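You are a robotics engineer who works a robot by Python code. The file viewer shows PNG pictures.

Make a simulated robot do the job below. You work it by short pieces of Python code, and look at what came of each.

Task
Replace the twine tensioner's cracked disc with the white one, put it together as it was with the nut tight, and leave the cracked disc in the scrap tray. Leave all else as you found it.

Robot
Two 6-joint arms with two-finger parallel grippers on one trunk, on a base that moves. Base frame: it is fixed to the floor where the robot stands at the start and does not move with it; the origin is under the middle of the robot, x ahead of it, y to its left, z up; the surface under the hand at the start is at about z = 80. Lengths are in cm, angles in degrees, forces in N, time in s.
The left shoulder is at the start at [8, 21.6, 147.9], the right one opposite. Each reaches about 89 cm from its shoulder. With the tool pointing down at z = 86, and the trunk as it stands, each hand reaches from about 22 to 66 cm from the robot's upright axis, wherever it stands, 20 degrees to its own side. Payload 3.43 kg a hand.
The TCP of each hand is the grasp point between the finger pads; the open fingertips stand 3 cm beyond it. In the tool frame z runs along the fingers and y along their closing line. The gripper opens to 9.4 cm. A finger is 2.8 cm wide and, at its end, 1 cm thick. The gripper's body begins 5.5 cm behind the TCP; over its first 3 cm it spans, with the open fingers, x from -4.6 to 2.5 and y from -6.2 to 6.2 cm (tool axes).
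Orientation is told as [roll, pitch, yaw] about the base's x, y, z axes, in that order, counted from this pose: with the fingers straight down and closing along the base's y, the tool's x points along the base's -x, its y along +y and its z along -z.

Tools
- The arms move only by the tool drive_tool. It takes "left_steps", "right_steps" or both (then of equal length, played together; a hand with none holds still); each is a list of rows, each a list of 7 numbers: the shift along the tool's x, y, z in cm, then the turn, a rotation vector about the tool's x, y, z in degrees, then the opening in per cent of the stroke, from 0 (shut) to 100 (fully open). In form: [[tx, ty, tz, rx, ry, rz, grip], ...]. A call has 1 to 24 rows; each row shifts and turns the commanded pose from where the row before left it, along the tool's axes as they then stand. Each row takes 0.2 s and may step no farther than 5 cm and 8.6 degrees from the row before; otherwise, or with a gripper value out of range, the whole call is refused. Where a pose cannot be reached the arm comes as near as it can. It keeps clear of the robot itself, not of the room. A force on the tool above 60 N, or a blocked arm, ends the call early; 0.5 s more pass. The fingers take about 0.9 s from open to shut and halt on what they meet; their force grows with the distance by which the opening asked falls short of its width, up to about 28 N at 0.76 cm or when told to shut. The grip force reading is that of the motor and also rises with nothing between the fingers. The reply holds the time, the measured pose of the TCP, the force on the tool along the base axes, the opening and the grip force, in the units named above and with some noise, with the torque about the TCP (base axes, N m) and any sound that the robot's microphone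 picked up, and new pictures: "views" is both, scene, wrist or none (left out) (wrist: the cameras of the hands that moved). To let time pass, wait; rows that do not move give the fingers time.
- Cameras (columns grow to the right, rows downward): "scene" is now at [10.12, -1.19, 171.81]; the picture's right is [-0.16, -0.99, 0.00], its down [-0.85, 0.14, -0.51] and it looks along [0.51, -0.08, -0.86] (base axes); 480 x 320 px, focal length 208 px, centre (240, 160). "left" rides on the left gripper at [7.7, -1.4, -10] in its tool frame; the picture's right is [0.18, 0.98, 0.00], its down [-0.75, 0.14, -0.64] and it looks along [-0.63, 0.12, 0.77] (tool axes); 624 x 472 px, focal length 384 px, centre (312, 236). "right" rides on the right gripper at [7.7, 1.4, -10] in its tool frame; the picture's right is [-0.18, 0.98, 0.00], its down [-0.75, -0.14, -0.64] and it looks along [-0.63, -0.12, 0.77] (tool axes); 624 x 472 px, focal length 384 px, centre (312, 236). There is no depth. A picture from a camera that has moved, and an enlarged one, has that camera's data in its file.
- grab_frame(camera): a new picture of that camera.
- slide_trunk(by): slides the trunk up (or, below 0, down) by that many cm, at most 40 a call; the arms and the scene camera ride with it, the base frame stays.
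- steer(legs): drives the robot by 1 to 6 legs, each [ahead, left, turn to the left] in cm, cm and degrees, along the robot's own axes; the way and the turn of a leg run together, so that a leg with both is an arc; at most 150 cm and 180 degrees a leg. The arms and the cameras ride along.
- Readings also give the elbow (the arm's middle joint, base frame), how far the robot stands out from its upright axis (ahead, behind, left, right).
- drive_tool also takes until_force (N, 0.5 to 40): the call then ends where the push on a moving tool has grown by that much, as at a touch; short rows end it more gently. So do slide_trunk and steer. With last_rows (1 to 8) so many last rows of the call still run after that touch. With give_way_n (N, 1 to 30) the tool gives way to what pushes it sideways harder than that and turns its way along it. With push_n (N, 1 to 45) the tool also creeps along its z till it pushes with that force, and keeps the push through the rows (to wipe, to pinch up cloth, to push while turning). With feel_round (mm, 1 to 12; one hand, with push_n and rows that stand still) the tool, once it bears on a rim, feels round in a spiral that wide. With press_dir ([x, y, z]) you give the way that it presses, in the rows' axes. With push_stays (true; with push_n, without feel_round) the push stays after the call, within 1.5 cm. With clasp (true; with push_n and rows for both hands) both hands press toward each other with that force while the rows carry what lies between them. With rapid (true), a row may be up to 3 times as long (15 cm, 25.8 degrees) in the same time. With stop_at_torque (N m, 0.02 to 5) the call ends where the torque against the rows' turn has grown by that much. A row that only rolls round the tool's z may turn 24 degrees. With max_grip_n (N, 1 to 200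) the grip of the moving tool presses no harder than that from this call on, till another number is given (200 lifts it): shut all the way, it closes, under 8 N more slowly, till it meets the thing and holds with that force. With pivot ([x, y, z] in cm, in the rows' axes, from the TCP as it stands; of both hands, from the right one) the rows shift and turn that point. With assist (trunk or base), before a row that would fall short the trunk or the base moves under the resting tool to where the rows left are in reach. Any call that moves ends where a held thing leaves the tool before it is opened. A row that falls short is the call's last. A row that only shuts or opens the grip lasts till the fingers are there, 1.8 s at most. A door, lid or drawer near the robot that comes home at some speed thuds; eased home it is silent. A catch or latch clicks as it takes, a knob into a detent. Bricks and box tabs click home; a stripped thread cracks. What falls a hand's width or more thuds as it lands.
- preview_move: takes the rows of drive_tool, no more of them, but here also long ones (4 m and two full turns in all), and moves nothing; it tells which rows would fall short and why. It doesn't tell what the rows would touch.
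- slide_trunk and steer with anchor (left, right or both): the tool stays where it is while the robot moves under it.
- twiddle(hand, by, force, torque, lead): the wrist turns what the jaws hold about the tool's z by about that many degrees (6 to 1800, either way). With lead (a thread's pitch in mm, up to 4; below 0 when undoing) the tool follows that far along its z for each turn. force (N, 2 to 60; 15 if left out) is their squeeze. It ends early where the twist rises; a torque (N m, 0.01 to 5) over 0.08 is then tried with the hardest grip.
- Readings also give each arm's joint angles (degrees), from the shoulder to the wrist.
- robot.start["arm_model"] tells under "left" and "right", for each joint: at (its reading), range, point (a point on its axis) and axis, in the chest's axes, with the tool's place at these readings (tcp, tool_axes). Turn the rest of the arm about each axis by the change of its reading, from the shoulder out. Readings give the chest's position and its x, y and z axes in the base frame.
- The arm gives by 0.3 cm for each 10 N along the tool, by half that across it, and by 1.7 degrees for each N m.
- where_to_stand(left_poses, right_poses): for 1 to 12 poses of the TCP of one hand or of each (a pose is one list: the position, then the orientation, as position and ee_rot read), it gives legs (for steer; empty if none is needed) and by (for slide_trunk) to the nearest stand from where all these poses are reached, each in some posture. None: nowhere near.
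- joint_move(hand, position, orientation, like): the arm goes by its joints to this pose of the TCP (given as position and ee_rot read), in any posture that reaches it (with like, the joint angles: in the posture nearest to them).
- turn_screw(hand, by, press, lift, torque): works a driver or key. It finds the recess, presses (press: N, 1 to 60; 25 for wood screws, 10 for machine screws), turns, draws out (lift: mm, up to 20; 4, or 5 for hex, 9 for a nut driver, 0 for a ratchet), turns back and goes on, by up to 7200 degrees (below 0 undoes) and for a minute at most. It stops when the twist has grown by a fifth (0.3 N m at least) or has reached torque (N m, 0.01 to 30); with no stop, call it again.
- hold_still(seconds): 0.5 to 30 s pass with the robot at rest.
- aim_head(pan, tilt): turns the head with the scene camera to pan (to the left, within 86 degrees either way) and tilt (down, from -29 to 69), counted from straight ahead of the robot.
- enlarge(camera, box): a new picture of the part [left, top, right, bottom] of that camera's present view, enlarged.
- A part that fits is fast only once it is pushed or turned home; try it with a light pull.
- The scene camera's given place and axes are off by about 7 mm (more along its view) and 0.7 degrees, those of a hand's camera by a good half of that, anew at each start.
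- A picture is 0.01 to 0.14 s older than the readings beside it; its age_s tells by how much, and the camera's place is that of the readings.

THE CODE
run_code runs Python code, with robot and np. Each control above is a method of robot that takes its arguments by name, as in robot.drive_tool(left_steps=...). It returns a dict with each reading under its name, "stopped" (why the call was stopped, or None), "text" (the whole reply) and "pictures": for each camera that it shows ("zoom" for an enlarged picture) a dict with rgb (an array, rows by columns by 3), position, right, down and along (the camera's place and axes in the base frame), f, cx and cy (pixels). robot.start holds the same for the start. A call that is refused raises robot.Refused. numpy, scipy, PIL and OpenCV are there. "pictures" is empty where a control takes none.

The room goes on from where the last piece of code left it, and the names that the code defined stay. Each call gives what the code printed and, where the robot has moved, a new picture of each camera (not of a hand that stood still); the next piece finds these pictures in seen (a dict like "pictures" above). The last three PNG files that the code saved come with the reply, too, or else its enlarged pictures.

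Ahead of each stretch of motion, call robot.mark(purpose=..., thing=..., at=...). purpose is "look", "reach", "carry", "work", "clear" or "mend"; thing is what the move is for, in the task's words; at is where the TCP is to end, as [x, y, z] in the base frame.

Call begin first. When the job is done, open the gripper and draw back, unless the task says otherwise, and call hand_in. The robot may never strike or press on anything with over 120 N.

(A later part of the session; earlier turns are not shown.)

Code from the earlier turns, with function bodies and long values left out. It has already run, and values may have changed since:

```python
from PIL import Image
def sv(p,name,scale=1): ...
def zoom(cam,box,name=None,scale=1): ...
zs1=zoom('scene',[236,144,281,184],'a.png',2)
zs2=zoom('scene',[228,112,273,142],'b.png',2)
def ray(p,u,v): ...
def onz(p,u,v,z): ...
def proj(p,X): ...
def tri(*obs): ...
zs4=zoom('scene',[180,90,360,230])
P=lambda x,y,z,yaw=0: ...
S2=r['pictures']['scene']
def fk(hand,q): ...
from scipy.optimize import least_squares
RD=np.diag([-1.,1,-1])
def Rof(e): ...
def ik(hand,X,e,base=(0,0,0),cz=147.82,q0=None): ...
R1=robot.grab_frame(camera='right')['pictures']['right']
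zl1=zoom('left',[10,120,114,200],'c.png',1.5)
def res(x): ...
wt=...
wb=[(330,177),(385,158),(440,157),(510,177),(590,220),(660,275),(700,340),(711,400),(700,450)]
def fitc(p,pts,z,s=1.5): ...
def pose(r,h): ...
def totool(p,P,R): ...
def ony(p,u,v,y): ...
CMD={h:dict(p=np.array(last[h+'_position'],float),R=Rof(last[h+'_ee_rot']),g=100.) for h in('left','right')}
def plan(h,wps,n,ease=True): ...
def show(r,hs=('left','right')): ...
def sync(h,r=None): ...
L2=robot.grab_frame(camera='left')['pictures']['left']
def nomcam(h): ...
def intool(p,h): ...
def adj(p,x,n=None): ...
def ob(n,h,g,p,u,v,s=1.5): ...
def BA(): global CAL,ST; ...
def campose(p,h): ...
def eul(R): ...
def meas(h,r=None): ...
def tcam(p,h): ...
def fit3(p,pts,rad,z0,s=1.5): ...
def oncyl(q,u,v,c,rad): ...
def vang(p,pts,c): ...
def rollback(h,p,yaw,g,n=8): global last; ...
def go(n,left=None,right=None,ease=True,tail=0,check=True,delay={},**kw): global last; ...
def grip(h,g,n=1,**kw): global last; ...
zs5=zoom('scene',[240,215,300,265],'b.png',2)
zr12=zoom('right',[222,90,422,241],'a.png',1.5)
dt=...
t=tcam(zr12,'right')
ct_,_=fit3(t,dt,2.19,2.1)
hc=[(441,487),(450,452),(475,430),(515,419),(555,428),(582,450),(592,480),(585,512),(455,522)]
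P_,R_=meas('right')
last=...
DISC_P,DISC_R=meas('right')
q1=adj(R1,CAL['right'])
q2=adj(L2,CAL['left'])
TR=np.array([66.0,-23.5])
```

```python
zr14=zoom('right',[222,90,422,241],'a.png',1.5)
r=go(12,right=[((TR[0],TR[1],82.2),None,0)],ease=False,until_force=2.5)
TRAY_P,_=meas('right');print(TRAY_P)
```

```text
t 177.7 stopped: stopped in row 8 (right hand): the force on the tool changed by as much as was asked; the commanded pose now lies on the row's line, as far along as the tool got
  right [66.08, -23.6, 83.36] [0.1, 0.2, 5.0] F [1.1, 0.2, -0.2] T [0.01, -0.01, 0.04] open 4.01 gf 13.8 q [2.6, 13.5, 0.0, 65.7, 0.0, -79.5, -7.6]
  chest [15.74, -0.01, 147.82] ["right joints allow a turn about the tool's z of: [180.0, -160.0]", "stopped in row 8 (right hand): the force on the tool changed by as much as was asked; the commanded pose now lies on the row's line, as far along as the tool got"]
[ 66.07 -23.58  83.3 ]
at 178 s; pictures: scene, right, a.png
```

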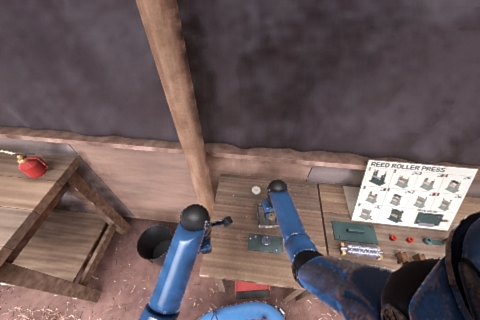

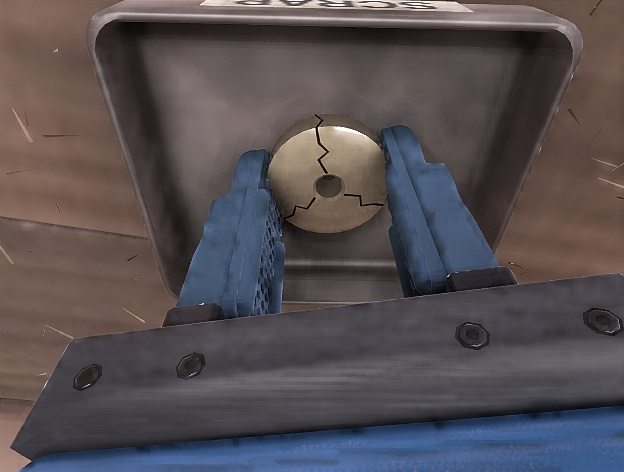

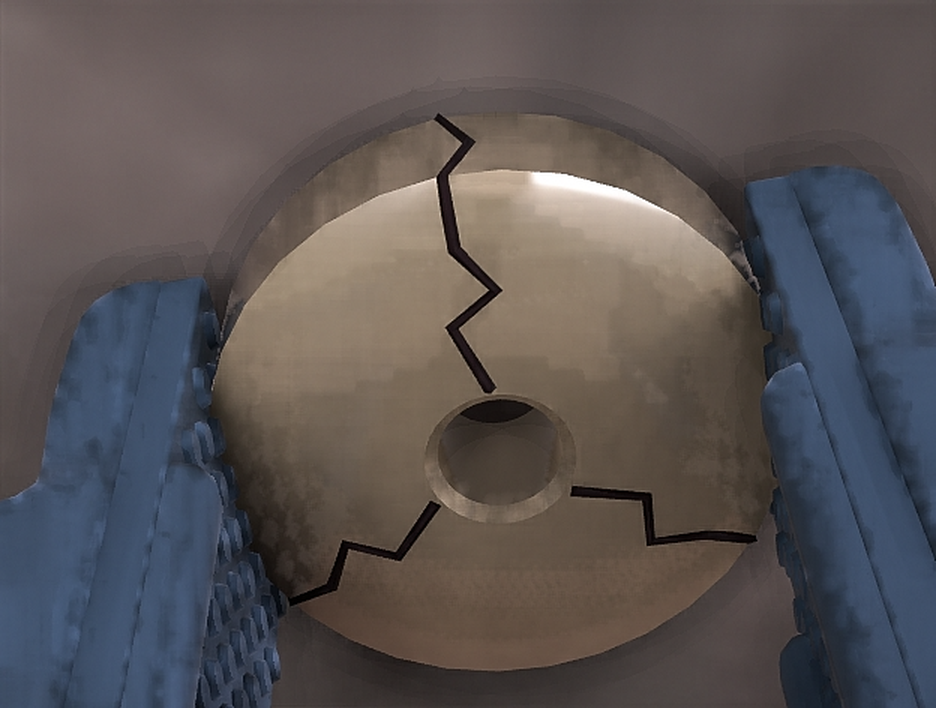

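```python
S3=robot.grab_frame(camera='scene')['pictures']['scene']
a=Image.fromarray(S2['rgb'][110:180,200:320]).resize((960,560),Image.BICUBIC);b=Image.fromarray(S3['rgb'][135:205,205:325]).resize((960,560),Image.BICUBIC)
Image.fromarray(np.vstack([np.array(a),np.array(b)])).save('a.png')
q=adj(zl1,CAL['left'])
print(fit3(q,wt,2.19,80.6),fit3(q,wb,2.19,79.6),fitc(q,wt,80.55),fitc(q,wb,79.55))
```

```text
(array([ 80.8 , -19.82,  80.62]), np.float64(0.018)) (array([ 80.54, -19.58,  80.08]), np.float64(0.023)) (array([ 80.85, -19.87,   2.19]), np.float64(0.018)) (array([ 80.89, -19.9 ,   2.22]), np.float64(0.024))
at 178 s; pictures: a.png
```

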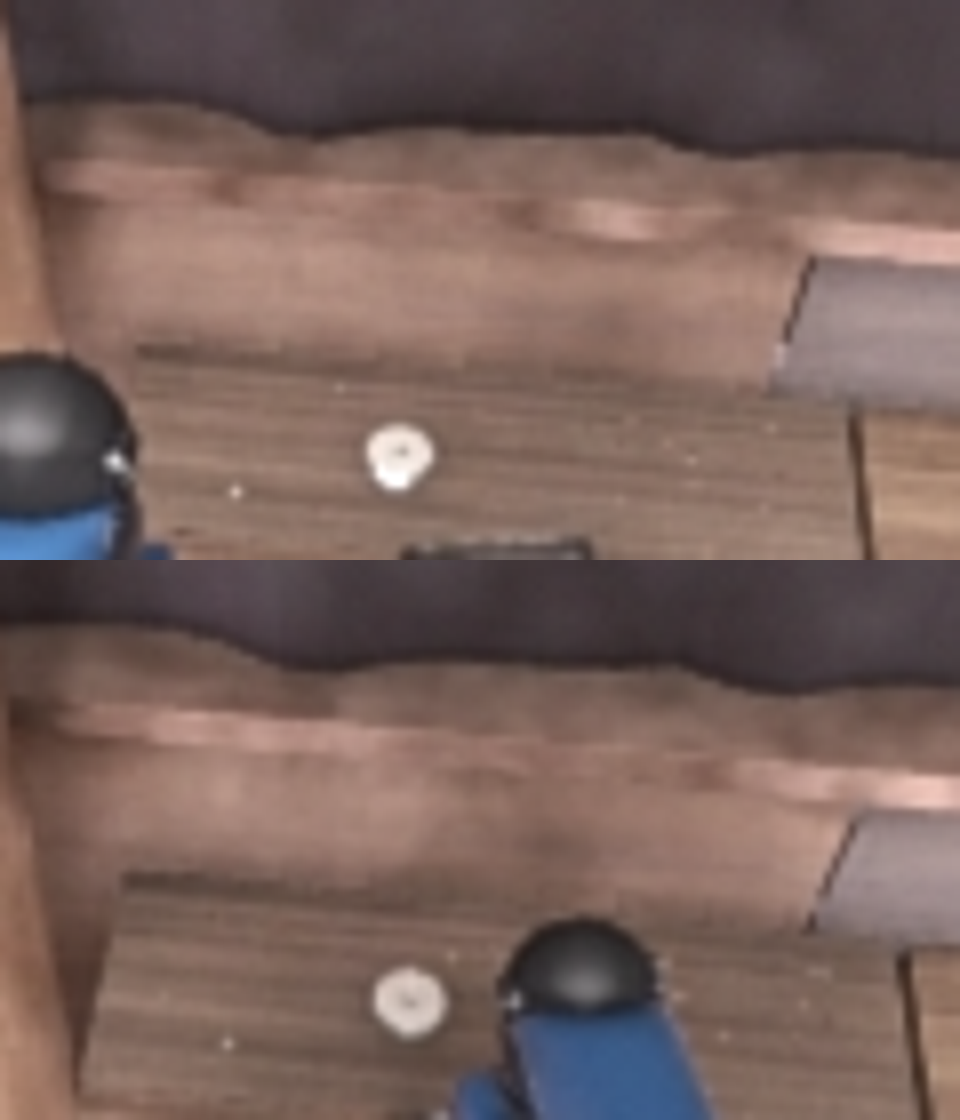

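```python
def t2(a,b):
    X,e=tri((S2,200+a[0]/8,110+a[1]/8),(S3,205+b[0]/8,135+(b[1]-560)/8));return X,e,round(X[0]*.959-X[1]*.284,1)
print('disc',t2((401,452),(410,1000)))
print('ledge underside at panel seam',t2((812,258),(858,815)))
print('wall/ledge notch',t2((315,140),(325,672)),t2((735,155),(775,692)))
print('bench back corner',t2((138,352),(125,882)))
```

```text
disc (array([ 81.89, -18.86,  83.85]), [0.03, 0.03], np.float64(83.9))
ledge underside at panel seam (array([ 79.19, -43.25, 101.01]), [0.37, 0.37], np.float64(88.2))
wall/ledge notch (array([ 91.87, -14.66, 104.13]), [0.18, 0.18], np.float64(92.3)) (array([ 87.35, -40.85, 102.82]), [0.22, 0.22], np.float64(95.4))
bench back corner (array([93.32, -1.9 , 84.86]), [0.17, 0.17], np.float64(90.0))
at 178 s; pictures: none, as the robot has not moved
```

```python
zs7=zoom('scene',[262,145,337,195],'a.png',2)
sv(zs4,'b.png',2)
zs8=zoom('scene',[205,135,295,195],'c.png',2)
```

```text
at 178 s; pictures: a.png, b.png, c.png
```

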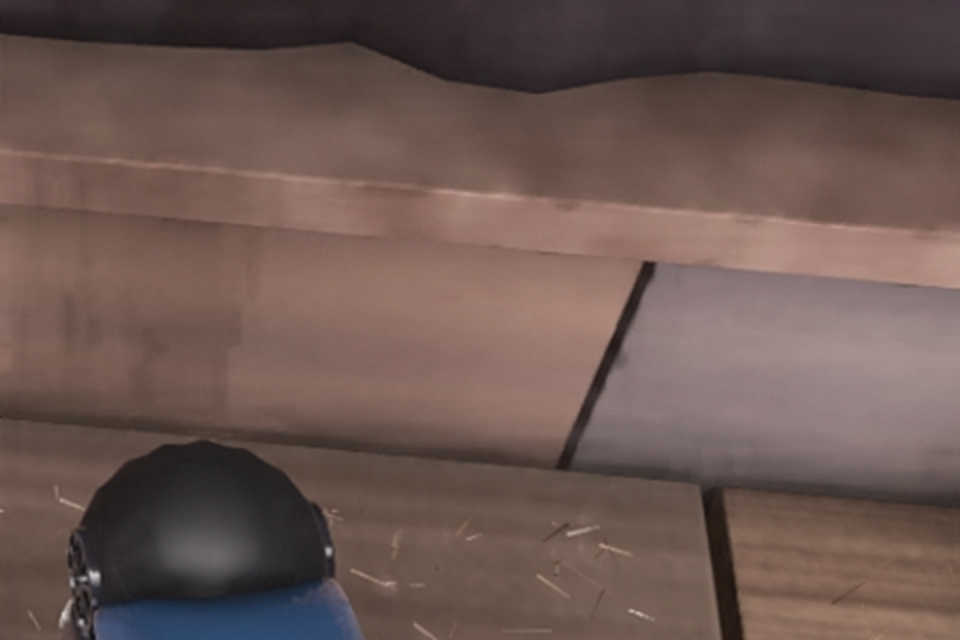

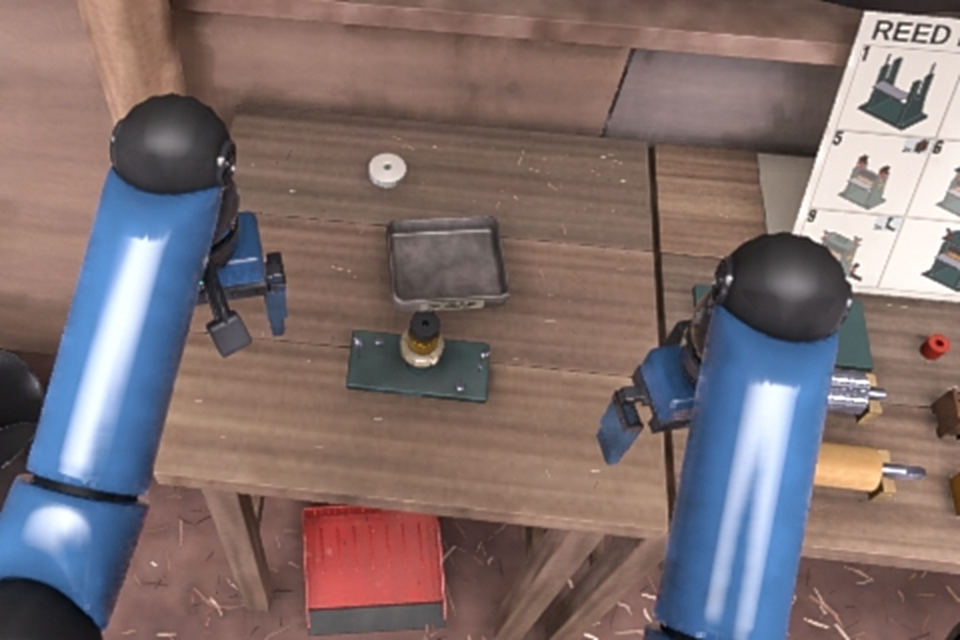

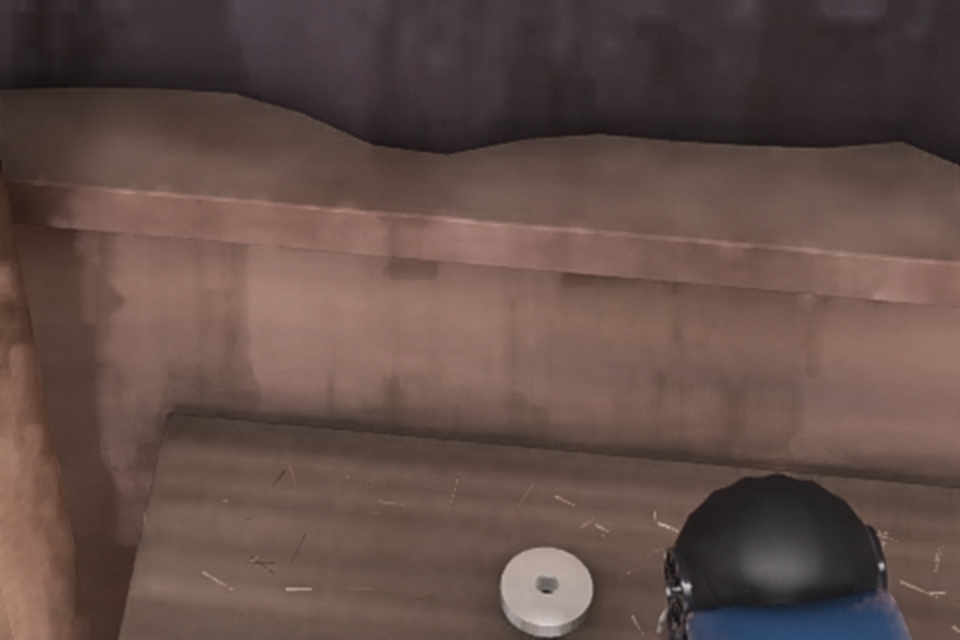

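```python
Pt=ST['Pt'];W=np.array([80.85,-19.87,80.55])
K=[(zs1,311,327,Pt['boltL']),(zs1,594,486,Pt['boltR']),(zs1,472,268,Pt['hole']),(zs1,241,389,Pt['hookL']),(zs1,659,433,Pt['hookR']),(zs2,463,311,W),
   (zs8,547,584,W),(zs5,296,273,Pt['boltL']),(zs5,560,439,Pt['boltR']),(zs5,235,336,Pt['hookL']),(zs5,616,381,Pt['hookR'])]
so=least_squares(lambda x:np.r_[np.concatenate([(proj(adj(p,x),X)-[u/2,v/2])/p['f']*100/.12 for p,u,v,X in K]),x[:3]/[.7,.7,1.2],x[3:]/.7],np.zeros(6))
CAL['scene']=so.x;print(so.x,so.fun.round(1))
def linefit(obs,z0):
    def f(x):
        nn=np.array([np.cos(np.radians(x[2])),np.sin(np.radians(x[2]))])
        return [onz(adj(p,CAL['scene']),u/2,v/2,x[1])[:2]@nn-x[0] for p,u,v in obs]
    s_=least_squares(f,[90,z0,-16.5]);return s_.x,s_.fun.round(2)
print('ledge low',linefit([(zs4,200,12),(zs4,633,49),(zs4,840,66),(zs7,0,205),(zs7,648,261),(zs7,960,287),(zs8,20,225),(zs8,960,305)],98))
print('bench back',linefit([(zs4,237,115),(zs4,648,142),(zs2,0,44),(zs2,960,128),(zs7,0,418),(zs7,700,485),(zs8,170,413),(zs8,700,463)],80))
print('disc n',W[0]*np.cos(np.radians(-16.5))+W[1]*np.sin(np.radians(-16.5)))
```

```text
[ 0.11  0.05  0.59 -1.25  0.55  0.58] [ 0.1 -0.5 -0.4 -0.9  0.1 -0.1  0.3 -0.4 -0.3 -0.6  0.3  0.7  0.2  1.6
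  0.4  0.4 -0.6 -0.4  0.4  0.4 -0.4  0.1  0.2  0.1  0.5 -1.8  0.8  0.8]
ledge low (array([ 89.79,  96.42, -16.73]), array([ 0.05, -0.05,  0.  , -0.08, -0.04,  0.03, -0.02,  0.11]))
bench back (array([ 93.98,  76.66, -16.12]), array([-1.01,  0.05,  0.55,  0.31,  0.05, -0.35,  0.37,  0.03]))
disc n 83.16396046336035
at 178 s; pictures: none, as the robot has not moved
```

```python
robot.mark(purpose='clear',thing='cracked disc',at=[TRAY_P[0],TRAY_P[1],88])
r=grip('right',60)
zr15=zoom('right',[222,90,422,241],'a.png',1.5)
CMD['right']['p'],CMD['right']['R']=meas('right')
robot.mark(purpose='reach',thing='white disc',at=[75,-18.4,87])
r=go(11,right=[(TRAY_P+[0,0,3.5],None,60),((69,-22,90.5),(0,-3,-3),62),((75,-18.4,93),(0,-10,-16.5),64)])
if r:
    r=robot.slide_trunk(by=-6);last=r;show(r)
    zs9=zoom('scene',[205,125,325,205],'b.png',2)
    R3=robot.grab_frame(camera='right')['pictures']['right']
    zr16=zoom('right',[222,90,422,241],'c.png',1.5)
```

```text
t 178.4 stopped: None
  right [66.07, -23.6, 83.36] [0.1, 0.2, 5.0] F [-0.4, -0.4, 0.8] T [0.02, -0.02, -0.03] open 5.63 gf 0.1 q [2.6, 13.6, 0.0, 65.6, 0.0, -79.5, -7.6]
  chest [15.66, -0.13, 147.8] ["right joints allow a turn about the tool's z of: [180.0, -160.0]"]
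t 181.4 stopped: None
  right [74.92, -18.42, 93.16] [0.1, -10.4, -16.4] F [0.3, -0.6, -0.2] T [-0.01, -0.02, -0.03] open 6.03 gf 0.0 q [-5.1, 20.4, 0.0, 73.0, -3.7, -83.8, 21.6]
  chest [15.67, -0.13, 147.8] ["right joints allow a turn about the tool's z of: [150.0, -190.0]"]
t 182.7 stopped: None
  left [51.9, 5.96, 93.47] [0.3, 0.0, 90.3] F [-0.7, 0.3, -0.3] T [-0.03, 0.0, -0.01] open 2.96 gf 12.9 q [-28.7, -3.2, 0.0, 115.4, 0.1, -112.3, 119.1]
  right [74.9, -18.21, 87.15] [0.1, -10.4, -16.4] F [0.1, -1.2, -0.1] T [0.01, -0.01, 0.04] open 6.03 gf 0.1 q [-5.1, 20.4, 0.0, 73.0, -3.7, -83.8, 21.6]
  chest [15.43, 0.03, 141.81] []
at 183 s; pictures: scene, right, left, a.png, b.png, c.png
```

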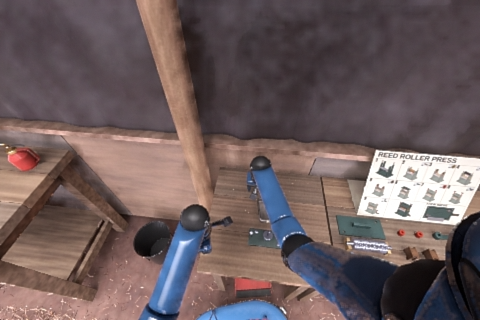

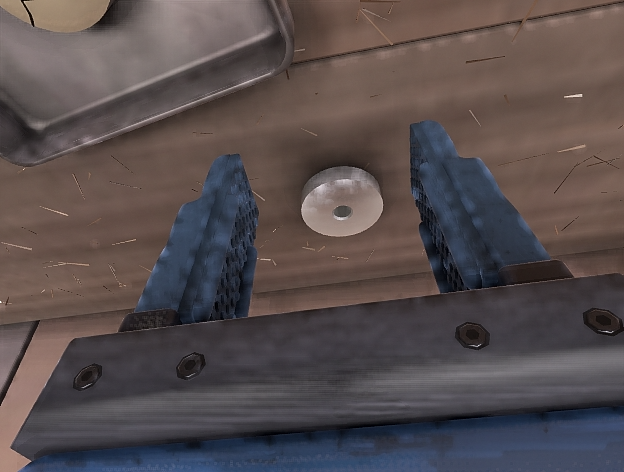

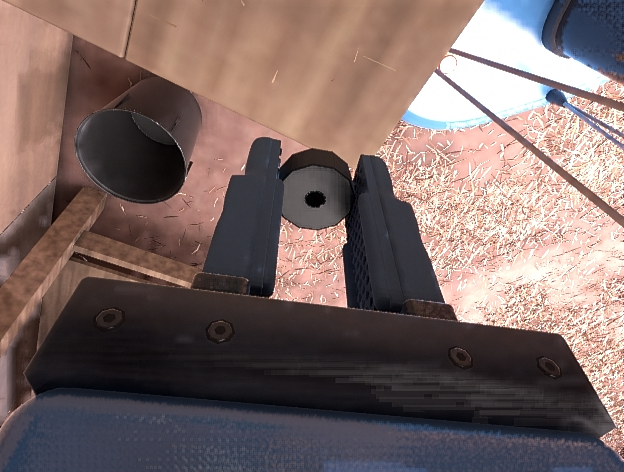

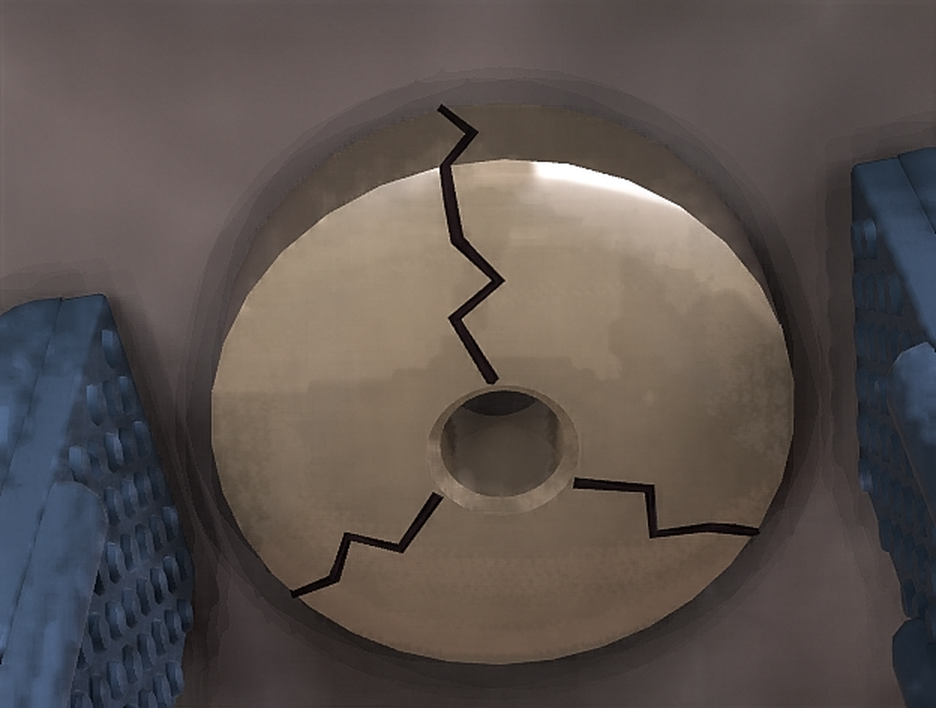

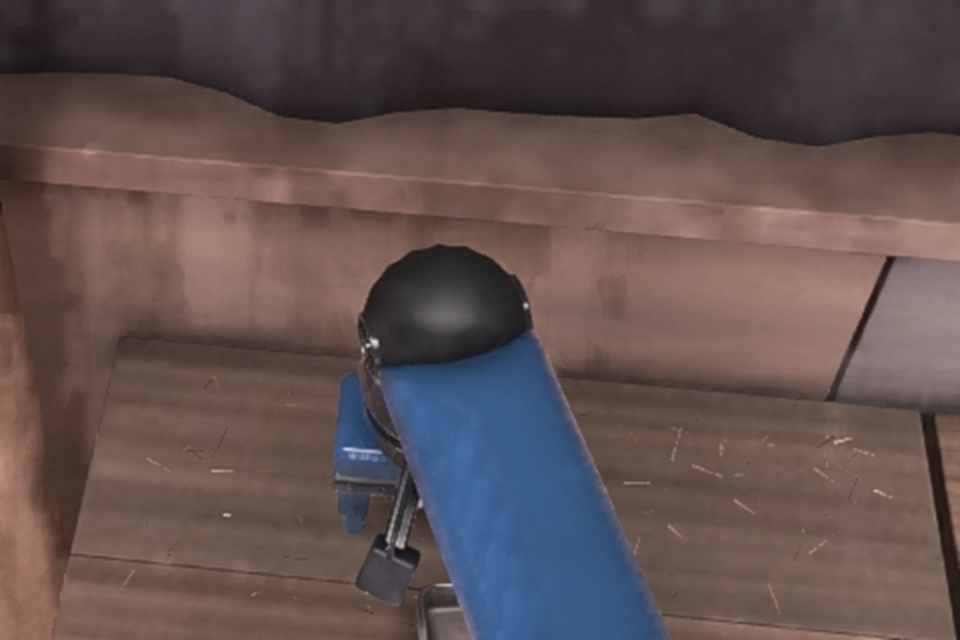

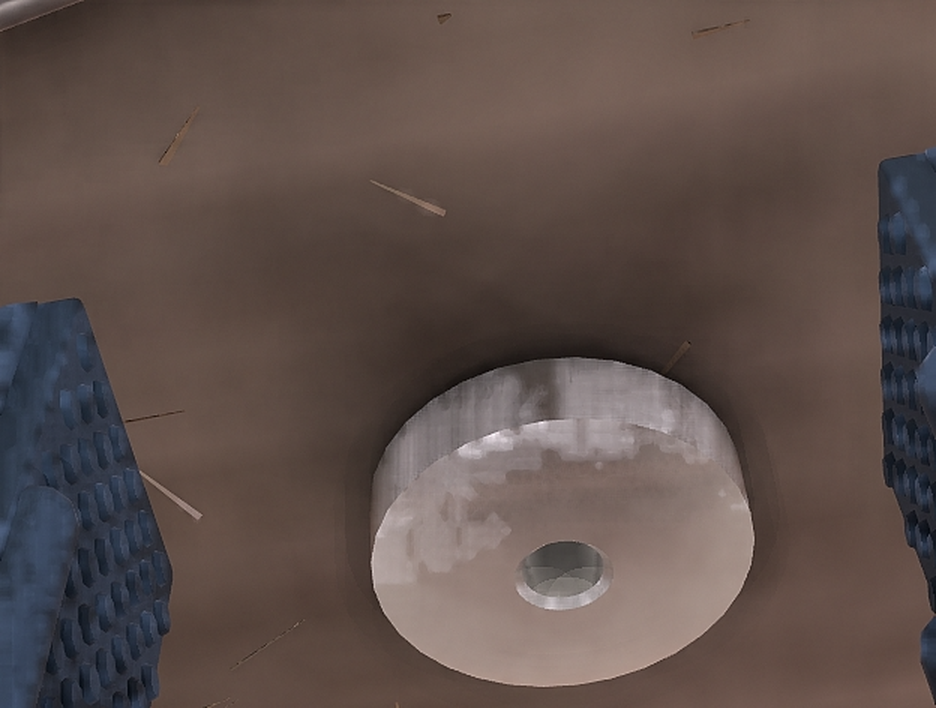

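```python
q=adj(zr16,CAL['right']);ql=adj(zl1,CAL['left'])
wt2=[(372,565),(380,525),(405,487),(445,455),(500,431),(560,419),(620,421),(680,440),(725,468),(750,510),(753,550),(738,595),(700,637),(650,666),(590,683),(530,686),(470,675),(420,651),(385,612)]
wb2=[(374,480),(395,440),(430,405),(475,377),(520,362),(570,357),(620,363),(670,378),(710,405),(735,440)]
print('top',fit3(q,wt2,2.19,80.6),'bot',fit3(q,wb2,2.19,79.6))
for z in (80.4,80.6,80.8):print(z,fitc(q,wt2,z),fitc(ql,wt,z))
for z in (79.4,79.6,79.8):print(z,fitc(q,wb2,z),fitc(ql,wb,z))
print('straw',tri((ql,692/1.5,256/1.5),(q,689/1.5,344/1.5)))
print('hole',tri((ql,446/1.5,393/1.5),(q,564/1.5,575/1.5)))
print('ledge low',linefit([(zs4,200,12),(zs4,633,49),(zs4,840,66),(zs7,0,205),(zs7,648,261),(zs7,960,287),(zs8,20,225),(zs8,960,305),(zs9,10,181),(zs9,890,256)],98))
print('ledge top',linefit([(zs7,0,151),(zs7,500,194),(zs7,960,232),(zs8,20,181),(zs8,960,262),(zs9,90,152),(zs9,900,218)],101))
qq=adj(R3,CAL['right']);print('bench back n',[onz(qq,u,v,79.6)[:2]@[.9588,-.284] for u,v in[(20,324),(330,284),(610,248)]])
```

```text
top (array([ 80.7 , -19.88,  80.94]), np.float64(0.008)) bot (array([ 80.71, -19.86,  79.95]), np.float64(0.012))
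80.4 (array([ 81.24, -20.06,   2.27]), np.float64(0.008)) (array([ 80.95, -19.96,   2.2 ]), np.float64(0.018))
80.6 (array([ 81.04, -19.99,   2.24]), np.float64(0.008)) (array([ 80.81, -19.84,   2.19]), np.float64(0.018))
80.8 (array([ 80.84, -19.93,   2.21]), np.float64(0.008)) (array([ 80.67, -19.71,   2.18]), np.float64(0.018))
79.4 (array([ 81.22, -20.03,   2.27]), np.float64(0.012)) (array([ 80.99, -19.98,   2.23]), np.float64(0.024))
79.6 (array([ 81.03, -19.97,   2.24]), np.float64(0.012)) (array([ 80.86, -19.87,   2.22]), np.float64(0.024))
79.8 (array([ 80.85, -19.91,   2.21]), np.float64(0.012)) (array([ 80.72, -19.75,   2.21]), np.float64(0.023))
straw (array([ 79.55, -17.71,  79.42]), [0.07, 0.07])
hole (array([ 80.85, -19.9 ,  80.87]), [0.09, 0.09])
ledge low (array([ 89.81,  96.42, -16.75]), array([ 0.03, -0.06,  0.  , -0.09, -0.04,  0.02, -0.05,  0.1 ,  0.05,
        0.03]))
ledge top (array([ 88.56, 100.85, -16.68]), array([-0.03, -0.04,  0.02,  0.04,  0.  , -0.02,  0.02]))
bench back n [np.float64(92.33584665988795), np.float64(92.10190274935343), np.float64(91.94327628221356)]
at 183 s; pictures: none, as the robot has not moved
```

```python
CMD['right']['p'],CMD['right']['R']=meas('right')
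nh=np.array([.9588,-.284,0]);WG=np.array([80.88,-19.92,83.0])-0.32*nh
robot.mark(purpose='reach',thing='white disc',at=[float(x) for x in WG])
r=go(8,right=[(WG+[0,0,2.6]-1.2*nh,(0,-10,-16.5),62),(WG+[0,0,1.0],None,62)])
if r: r=go(4,right=[(WG,None,62)],until_force=4)
P_,R_=meas('right');print(P_,eul(R_))
zr17=zoom('right',[222,90,422,241],'a.png',1.5)
```

```text
t 184.7 stopped: None
  right [80.74, -19.74, 83.92] [0.0, -10.1, -17.0] F [-0.2, 0.9, 0.3] T [0.02, -0.02, -0.02] open 5.83 gf 0.1 q [-3.0, 33.8, 0.0, 45.3, -3.7, -69.7, 20.9]
  chest [15.46, 0.03, 141.8] ["right joints allow a turn about the tool's z of: [150.0, -190.0]"]
t 186.4 stopped: stopped in row 4 (right hand): the force on the tool changed by as much as was asked; the commanded pose now lies on the row's line, as far along as the tool got
  right [80.61, -19.77, 83.22] [0.0, -10.1, -17.0] F [0.8, -0.5, 0.5] T [0.02, -0.02, 0.02] open 5.84 gf 0.0 q [-3.0, 34.5, 0.0, 42.5, -3.7, -67.6, 21.0]
  chest [15.41, 0.04, 141.8] ["right joints allow a turn about the tool's z of: [150.0, -190.0]", "stopped in row 4 (right hand): the force on the tool changed by as much as was asked; the commanded pose now lies on the row's line, as far along as the tool got"]
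[ 80.63 -19.7   83.12] [ -0.01 -10.08 -16.9 ]
at 186 s; pictures: scene, right, a.png
```

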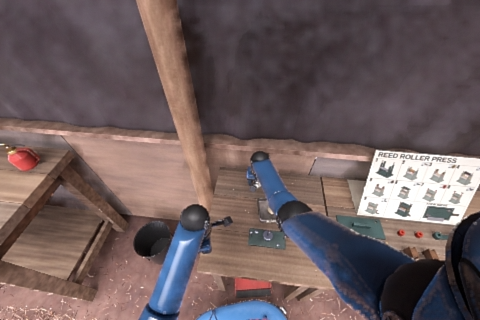

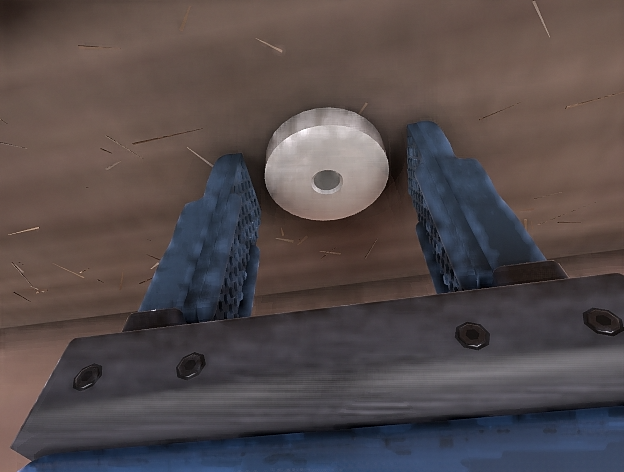

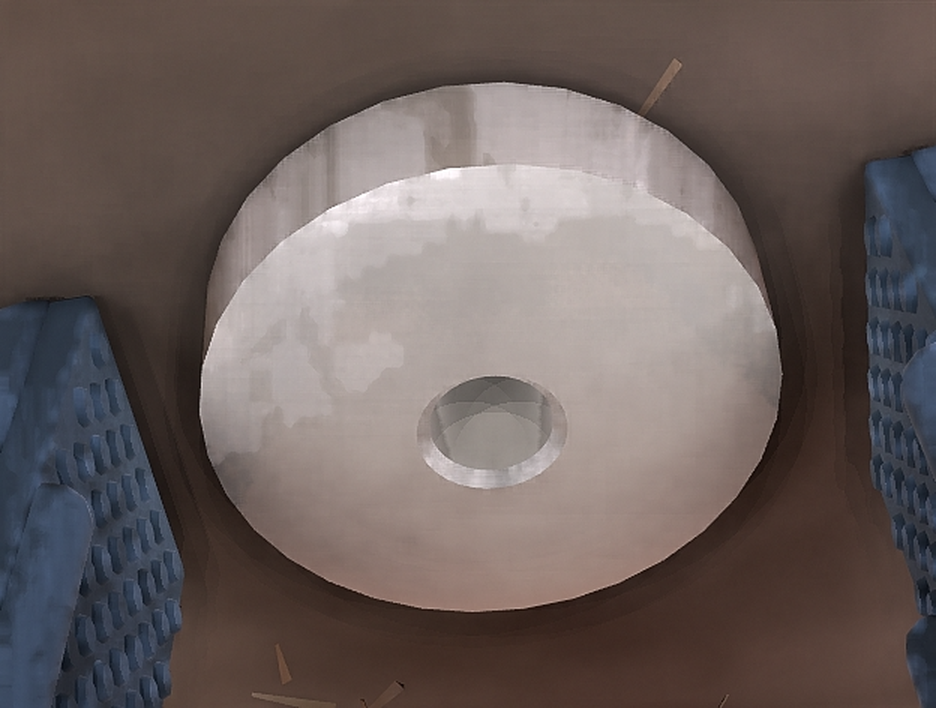

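```python
def relcam(p,h,R):
    """camera in a level frame at the TCP, for tool orientation R"""
    t=tcam(p,h);q=dict(t)
    for k in('position','right','down','along'):q[k]=R@t[k]
    return q
wt3=[(200,400),(209,345),(238,288),(285,238),(345,199),(420,173),(495,164),(570,170),(645,190),(705,225),(750,272),(776,325),(781,385),(768,445),(735,500),(685,548),(620,585),(545,606),(470,612),(395,603),(325,580),(265,540),(225,495),(205,450)]
wb3=[(212,270),(235,215),(275,168),(330,125),(400,95),(470,83),(540,86),(610,104),(675,138),(722,180)]
Rl=Rof((0,eul(R_)[1],0));q=relcam(zr17,'right',Rl)
print('top',fit3(q,wt3,2.19,-2.2),'bot',fit3(q,wb3,2.19,-3.2),'tip centre',Rl@[0,0,3],'rear corner',Rl@[1.35,0,3])
```

```text
top (array([ 0.13, -0.02, -2.17]), np.float64(0.008)) bot (array([ 0.17, -0.03, -3.22]), np.float64(0.008)) tip centre [ 0.53  0.   -2.95] rear corner [-0.8   0.   -3.19]
at 186 s; pictures: none, as the robot has not moved
```

```python
last=robot.drive_tool(right_steps=[[0,0,-0.05,0,0,0,50],[0,0,0,0,0,0,0],[0,0,0,0,0,0,0],[0,0,0,0,0,0,0]],max_grip_n=18);show(last,['right']);CMD['right']['g']=0
WH_P,WH_R=meas('right');print(WH_P,eul(WH_R))
zr18=zoom('right',[222,90,422,241],'a.png',1.5)
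```

```text
t 187.9 stopped: None
  right [80.61, -19.8, 83.23] [0.1, -10.1, -16.9] F [0.0, -0.3, 1.2] T [0.02, 0.01, 0.0] open 3.92 gf 16.6 q [-2.9, 34.4, 0.0, 42.8, -3.6, -67.7, 20.8]
  chest [15.42, 0.03, 141.8] ["right joints allow a turn about the tool's z of: [150.0, -190.0]"]
[ 80.62 -19.78  83.11] [  0.04 -10.05 -16.85]
at 188 s; pictures: scene, right, a.png
```

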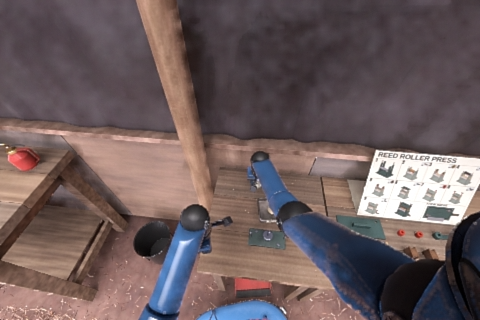

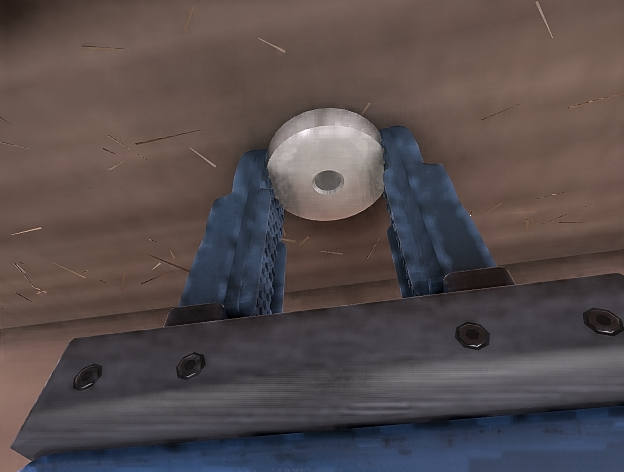

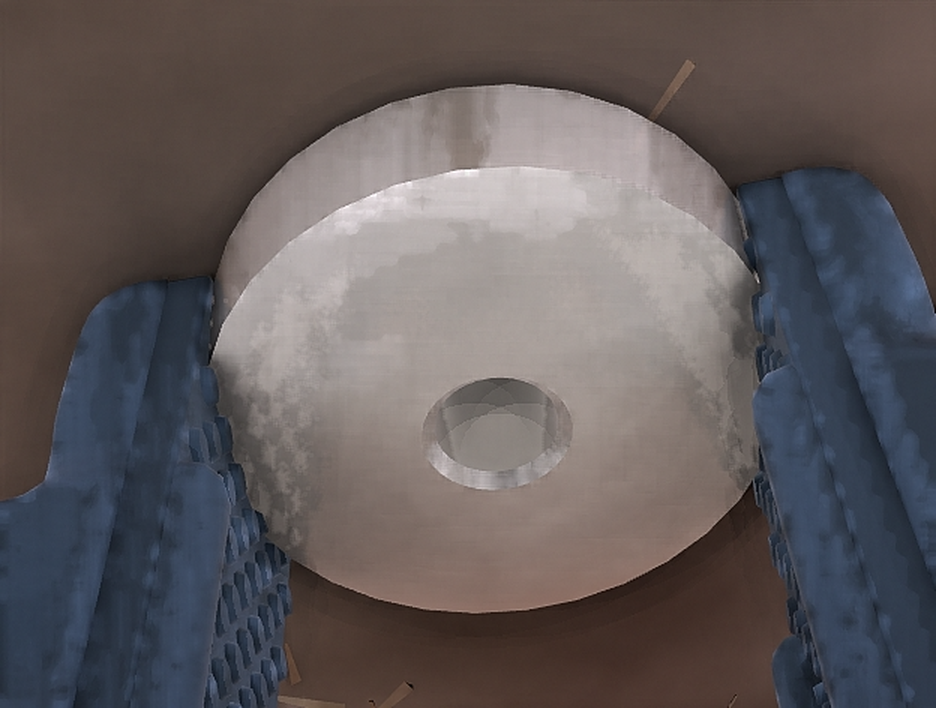

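```python
CMD['right']['p'],CMD['right']['R']=WH_P.copy(),WH_R.copy()
POST=np.array([54.23,-17.79]);hd=np.array([np.cos(np.radians(15)),np.sin(np.radians(15))])
T=POST-0.15*hd
robot.mark(purpose='carry',thing='white disc',at=[T[0],T[1],87.6])
r=go(19,right=[(WH_P+[-0.2,0,1.8],None,0),((78,-19.3,87.5),None,0),((70,-18.6,91.5),(0,-10,-6),0),((58,-17.9,93.8),(0,-10,11),0),((T[0],T[1],93.0),(0,-10,15),0)])
P_,R_=meas('right');print(P_,eul(R_))
zr19=zoom('right',[222,90,422,241],'a.png',1.5)
zr20=zoom('right',[242,10,402,131],'b.png',1.5)
```

```text
t 192.0 stopped: None
  right [53.94, -17.99, 93.03] [0.2, -10.0, 14.9] F [0.0, -0.1, 0.0] T [-0.01, 0.0, 0.0] open 3.92 gf 16.1 q [-5.4, -12.0, 0.0, 122.5, 1.9, -100.7, -9.2]
  chest [15.41, 0.02, 141.8] ["right joints allow a turn about the tool's z of: [180.0, -160.0]"]
[ 53.9  -17.99  93.04] [  0.2  -10.05  15.02]
at 192 s; pictures: scene, right, a.png, b.png
```

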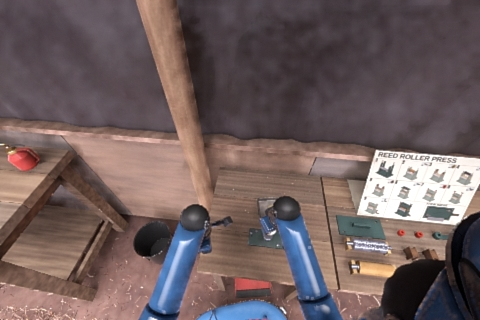

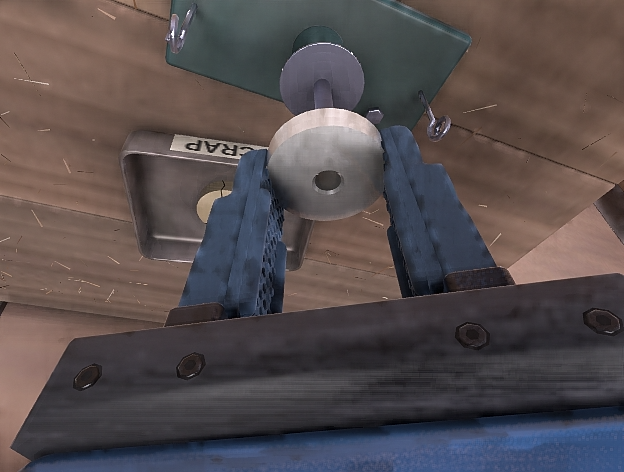

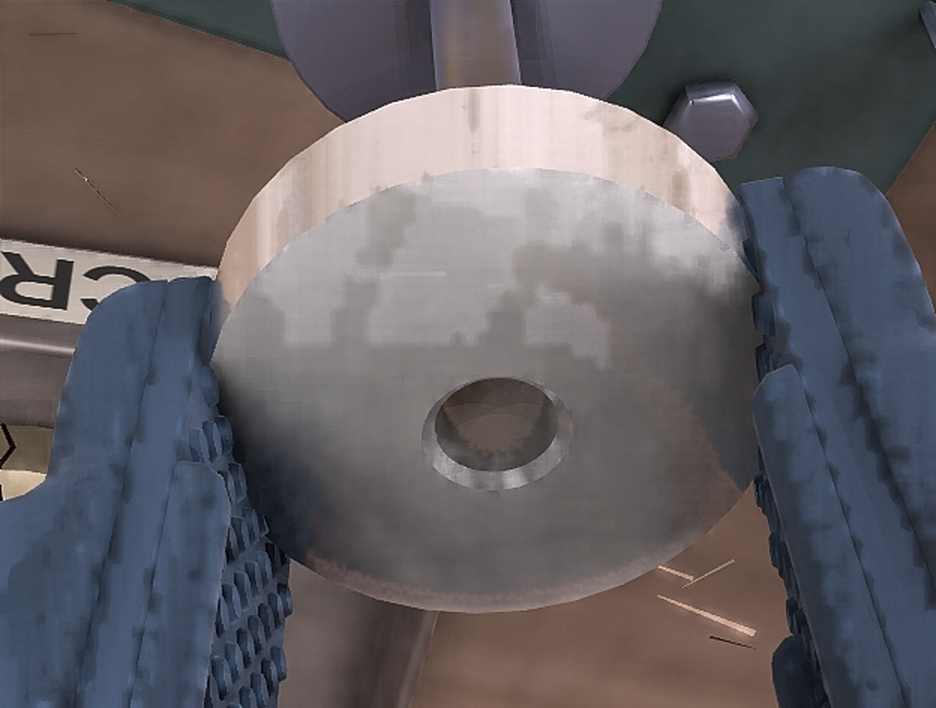

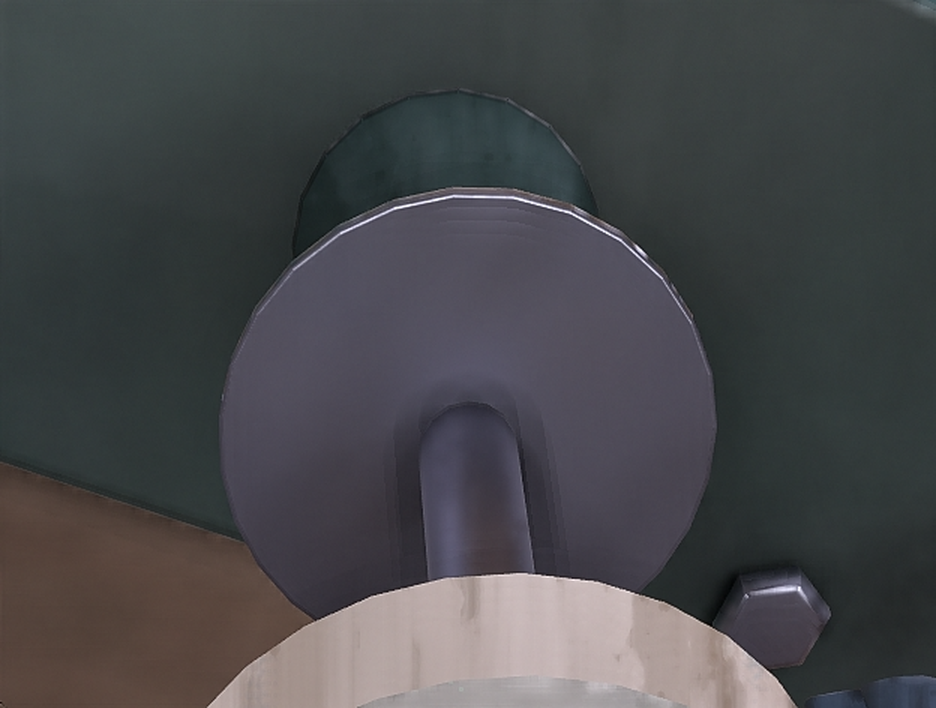

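```python
q=adj(zr20,CAL['right']);q9=adj(zr19,CAL['right'])
seat=[(455,195),(510,198),(570,211),(622,239),(664,279),(693,321),(711,380),(715,430),(707,490),(688,540),(655,582),(395,206),(343,232),(293,269),(257,315),(232,372),(221,430),(228,490),(245,541),(280,592)]
ped=[(294,245),(300,205),(325,155),(360,120),(410,97),(460,90),(510,101),(550,127),(580,167),(597,212)]
pb=[(421,447),(430,424),(450,407),(472,402),(495,408),(511,423),(519,443)]
wt4=[(213,358),(240,293),(290,240),(350,203),(425,176),(500,167),(575,172),(650,192),(710,228),(755,275),(740,502),(690,549),(625,586),(550,607),(475,613),(400,604),(330,582),(290,558)]
wb4=[(220,262),(242,215),(282,168),(337,126),(405,97),(475,86),(545,88),(615,106),(680,140),(727,182)]
ct_=fit3(q9,wt4,2.19,90.8)[0];cb_=fit3(q9,wb4,2.19,89.8)[0];print('disc top',ct_,'bot',cb_,'cam TCP',campose(zr19,'right')[0])
for z in (84.2,84.3,84.4,84.5): print(z,'seat',fitc(q,seat,z),'post foot',fitc(q,pb,z))
print('ped',fit3(q,ped,1.39,80.6),fitc(q,ped,80.6),fitc(q,ped,80.9))
print('boltL',onz(q,774/1.5,625/1.5,80.86),Pt['boltL'])
# the cracked disc, which sat on the post, for comparison
dt2=[(441,178),(510,170),(590,181),(660,207),(720,250),(760,300),(755,540),(700,595),(630,640),(555,664),(490,671),(410,663),(345,640),(290,604),(215,385),(232,325),(272,265),(325,222),(380,194)]
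print('cracked in hand',fit3(relcam(zr14,'right',RD),dt2,2.19,-2.1),'at',DISC_P,eul(DISC_R))
```

```text
disc top [ 54.01 -17.92  90.88] bot [ 54.05 -17.92  89.83] cam TCP [ 53.87 -17.98  93.05]
84.2 seat (array([ 54.17, -17.75,   1.99]), np.float64(0.012)) post foot (array([ 54.16, -17.75,   0.39]), np.float64(0.003))
84.3 seat (array([ 54.11, -17.77,   1.98]), np.float64(0.012)) post foot (array([ 54.1 , -17.76,   0.39]), np.float64(0.003))
84.4 seat (array([ 54.06, -17.78,   1.97]), np.float64(0.012)) post foot (array([ 54.05, -17.77,   0.39]), np.float64(0.003))
84.5 seat (array([ 54.01, -17.79,   1.96]), np.float64(0.012)) post foot (array([ 54.  , -17.78,   0.39]), np.float64(0.003))
ped (array([ 54.23, -17.76,  80.55]), np.float64(0.005)) (array([ 54.21, -17.76,   1.39]), np.float64(0.005)) (array([ 54.08, -17.79,   1.37]), np.float64(0.005))
boltL [ 57.65 -14.05  80.86] [ 57.72 -14.2   80.86]
cracked in hand (array([-0.08, -0.  , -1.99]), np.float64(0.014)) at [ 54.29 -17.79  87.46] [ 0.05  0.02 14.84]
at 192 s; pictures: none, as the robot has not moved
```

```python
CMD['right']['p'],CMD['right']['R']=P_.copy(),R_.copy()
T=P_[:2]+[0.16,0.14]
r=go(20,right=[((T[0],T[1],92.3),(0,-10,15),0),((T[0],T[1],87.0),None,0)],ease=False,until_force=4)
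P_,R_=meas('right');print(P_,eul(R_))
zr21=zoom('right',[222,90,422,241],'a.png',1.5)
```

```text
t 194.1 stopped: stopped in row 8 (right hand): the force on the tool changed by as much as was asked; the commanded pose now lies on the row's line, as far along as the tool got
  right [54.23, -17.83, 91.32] [0.2, -9.9, 15.0] F [-0.7, 1.1, 0.7] T [-0.02, 0.02, 0.03] open 3.92 gf 16.4 q [-5.6, -12.2, 0.0, 119.3, 1.9, -97.4, -9.1]
  chest [15.44, 0.03, 141.8] ["right joints allow a turn about the tool's z of: [180.0, -160.0]", "stopped in row 8 (right hand): the force on the tool changed by as much as was asked; the commanded pose now lies on the row's line, as far along as the tool got"]
[ 54.23 -17.84  91.27] [ 0.17 -9.94 15.05]
at 194 s; pictures: scene, right, a.png
```

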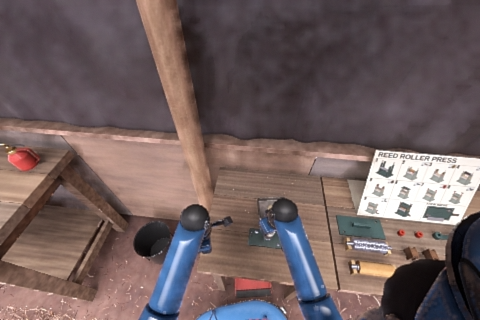

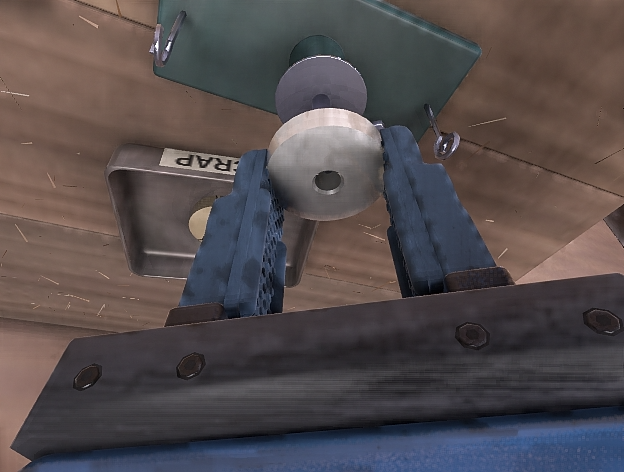

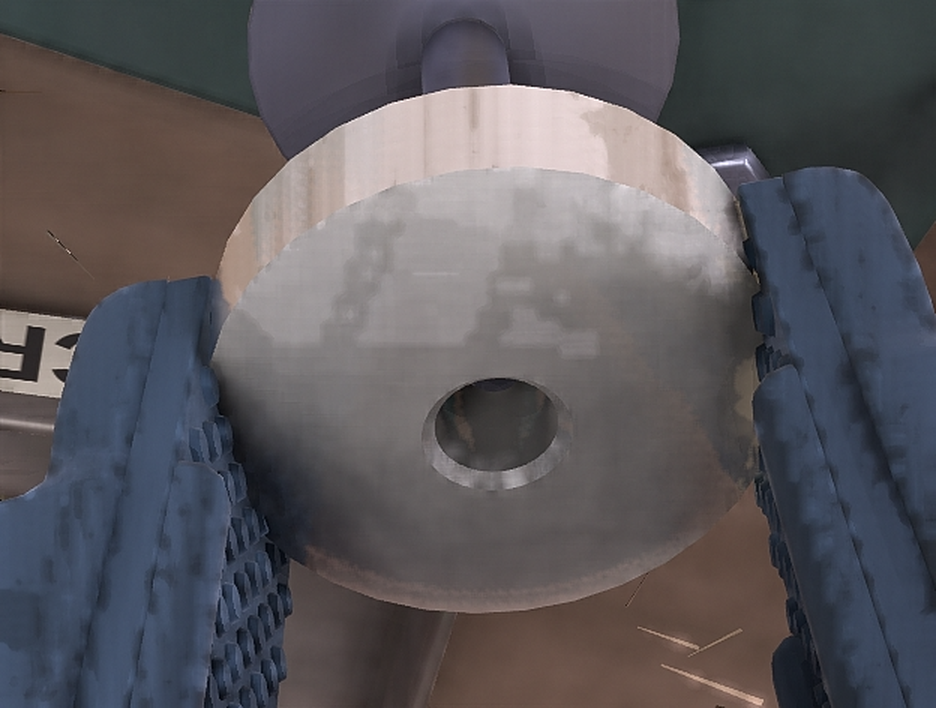

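```python
zr22=zoom('right',[242,10,402,131],'b.png',1.5)
q9=adj(zr21,CAL['right'])
ct_=fit3(q9,wt4,2.19,89)[0];cb_=fit3(q9,wb4,2.19,88)[0];print('disc top',ct_,'bot',cb_,'cam TCP',campose(zr21,'right')[0])
```

```text
disc top [ 54.37 -17.78  89.03] bot [ 54.4  -17.79  88.  ] cam TCP [ 54.22 -17.85  91.21]
at 194 s; pictures: b.png
```

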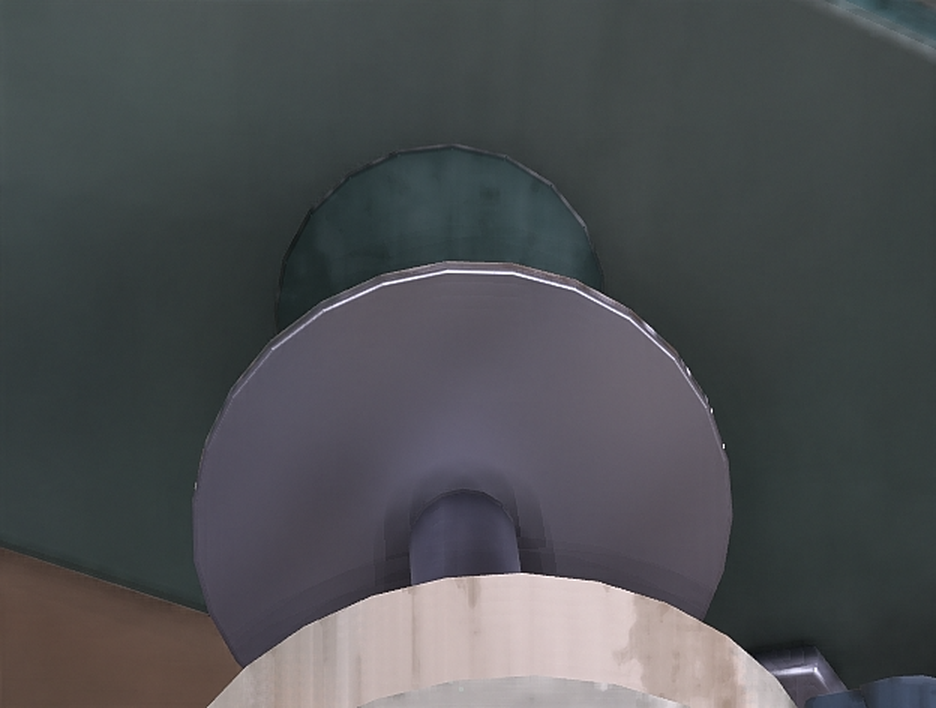

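```python
q=adj(zr22,CAL['right'])
seat2=[(447,271),(511,273),(576,290),(631,322),(676,364),(706,414),(727,470),(732,520),(724,575),(706,620),(385,282),(324,311),(271,351),(231,402),(205,455),(193,520),(198,580),(215,625),(240,664)]
ped2=[(277,310),(284,262),(310,210),(347,176),(395,153),(452,145),(506,156),(553,184),(585,222),(604,275)]
print('seat',fit3(q,seat2,1.99,84.2),fitc(q,seat2,84.2),'ped',fit3(q,ped2,1.39,80.6))
print('foot',fitc(q,[(411,535),(421,512),(442,495),(466,489),(490,495),(509,511),(518,533)],84.2))
```

```text
seat (array([ 54.25, -17.8 ,  84.18]), np.float64(0.011)) (array([ 54.24, -17.81,   1.99]), np.float64(0.011)) ped (array([ 54.24, -17.81,  80.68]), np.float64(0.005))
foot (array([ 54.22, -17.79,   0.4 ]), np.float64(0.003))
at 194 s; pictures: none, as the robot has not moved
```

```python
CMD['right']['p'],CMD['right']['R']=P_.copy(),R_.copy()
T=P_[:2]+[-0.14,-0.01]
r=go(20,right=[((T[0],T[1],91.15),None,0),((T[0],T[1],87.0),None,0)],ease=False,until_force=5)
P_,R_=meas('right');print(P_,eul(R_))
zr23=zoom('right',[222,90,422,241],'a.png',1.5)
```

```text
t 195.3 stopped: stopped in row 3 (right hand): the force on the tool changed by as much as was asked; the commanded pose now lies on the row's line, as far along as the tool got
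  right [54.16, -17.97, 91.37] [0.2, -10.0, 15.0] F [0.3, -0.3, 0.9] T [0.0, 0.01, 0.03] open 3.92 gf 16.6 q [-5.6, -12.3, 0.0, 119.4, 1.9, -97.3, -9.1]
  chest [15.43, 0.03, 141.8] ["right joints allow a turn about the tool's z of: [180.0, -160.0]", "stopped in row 3 (right hand): the force on the tool changed by as much as was asked; the commanded pose now lies on the row's line, as far along as the tool got"]
[ 54.19 -17.91  91.27] [ 0.2  -9.99 15.07]
at 195 s; pictures: scene, a.png
```

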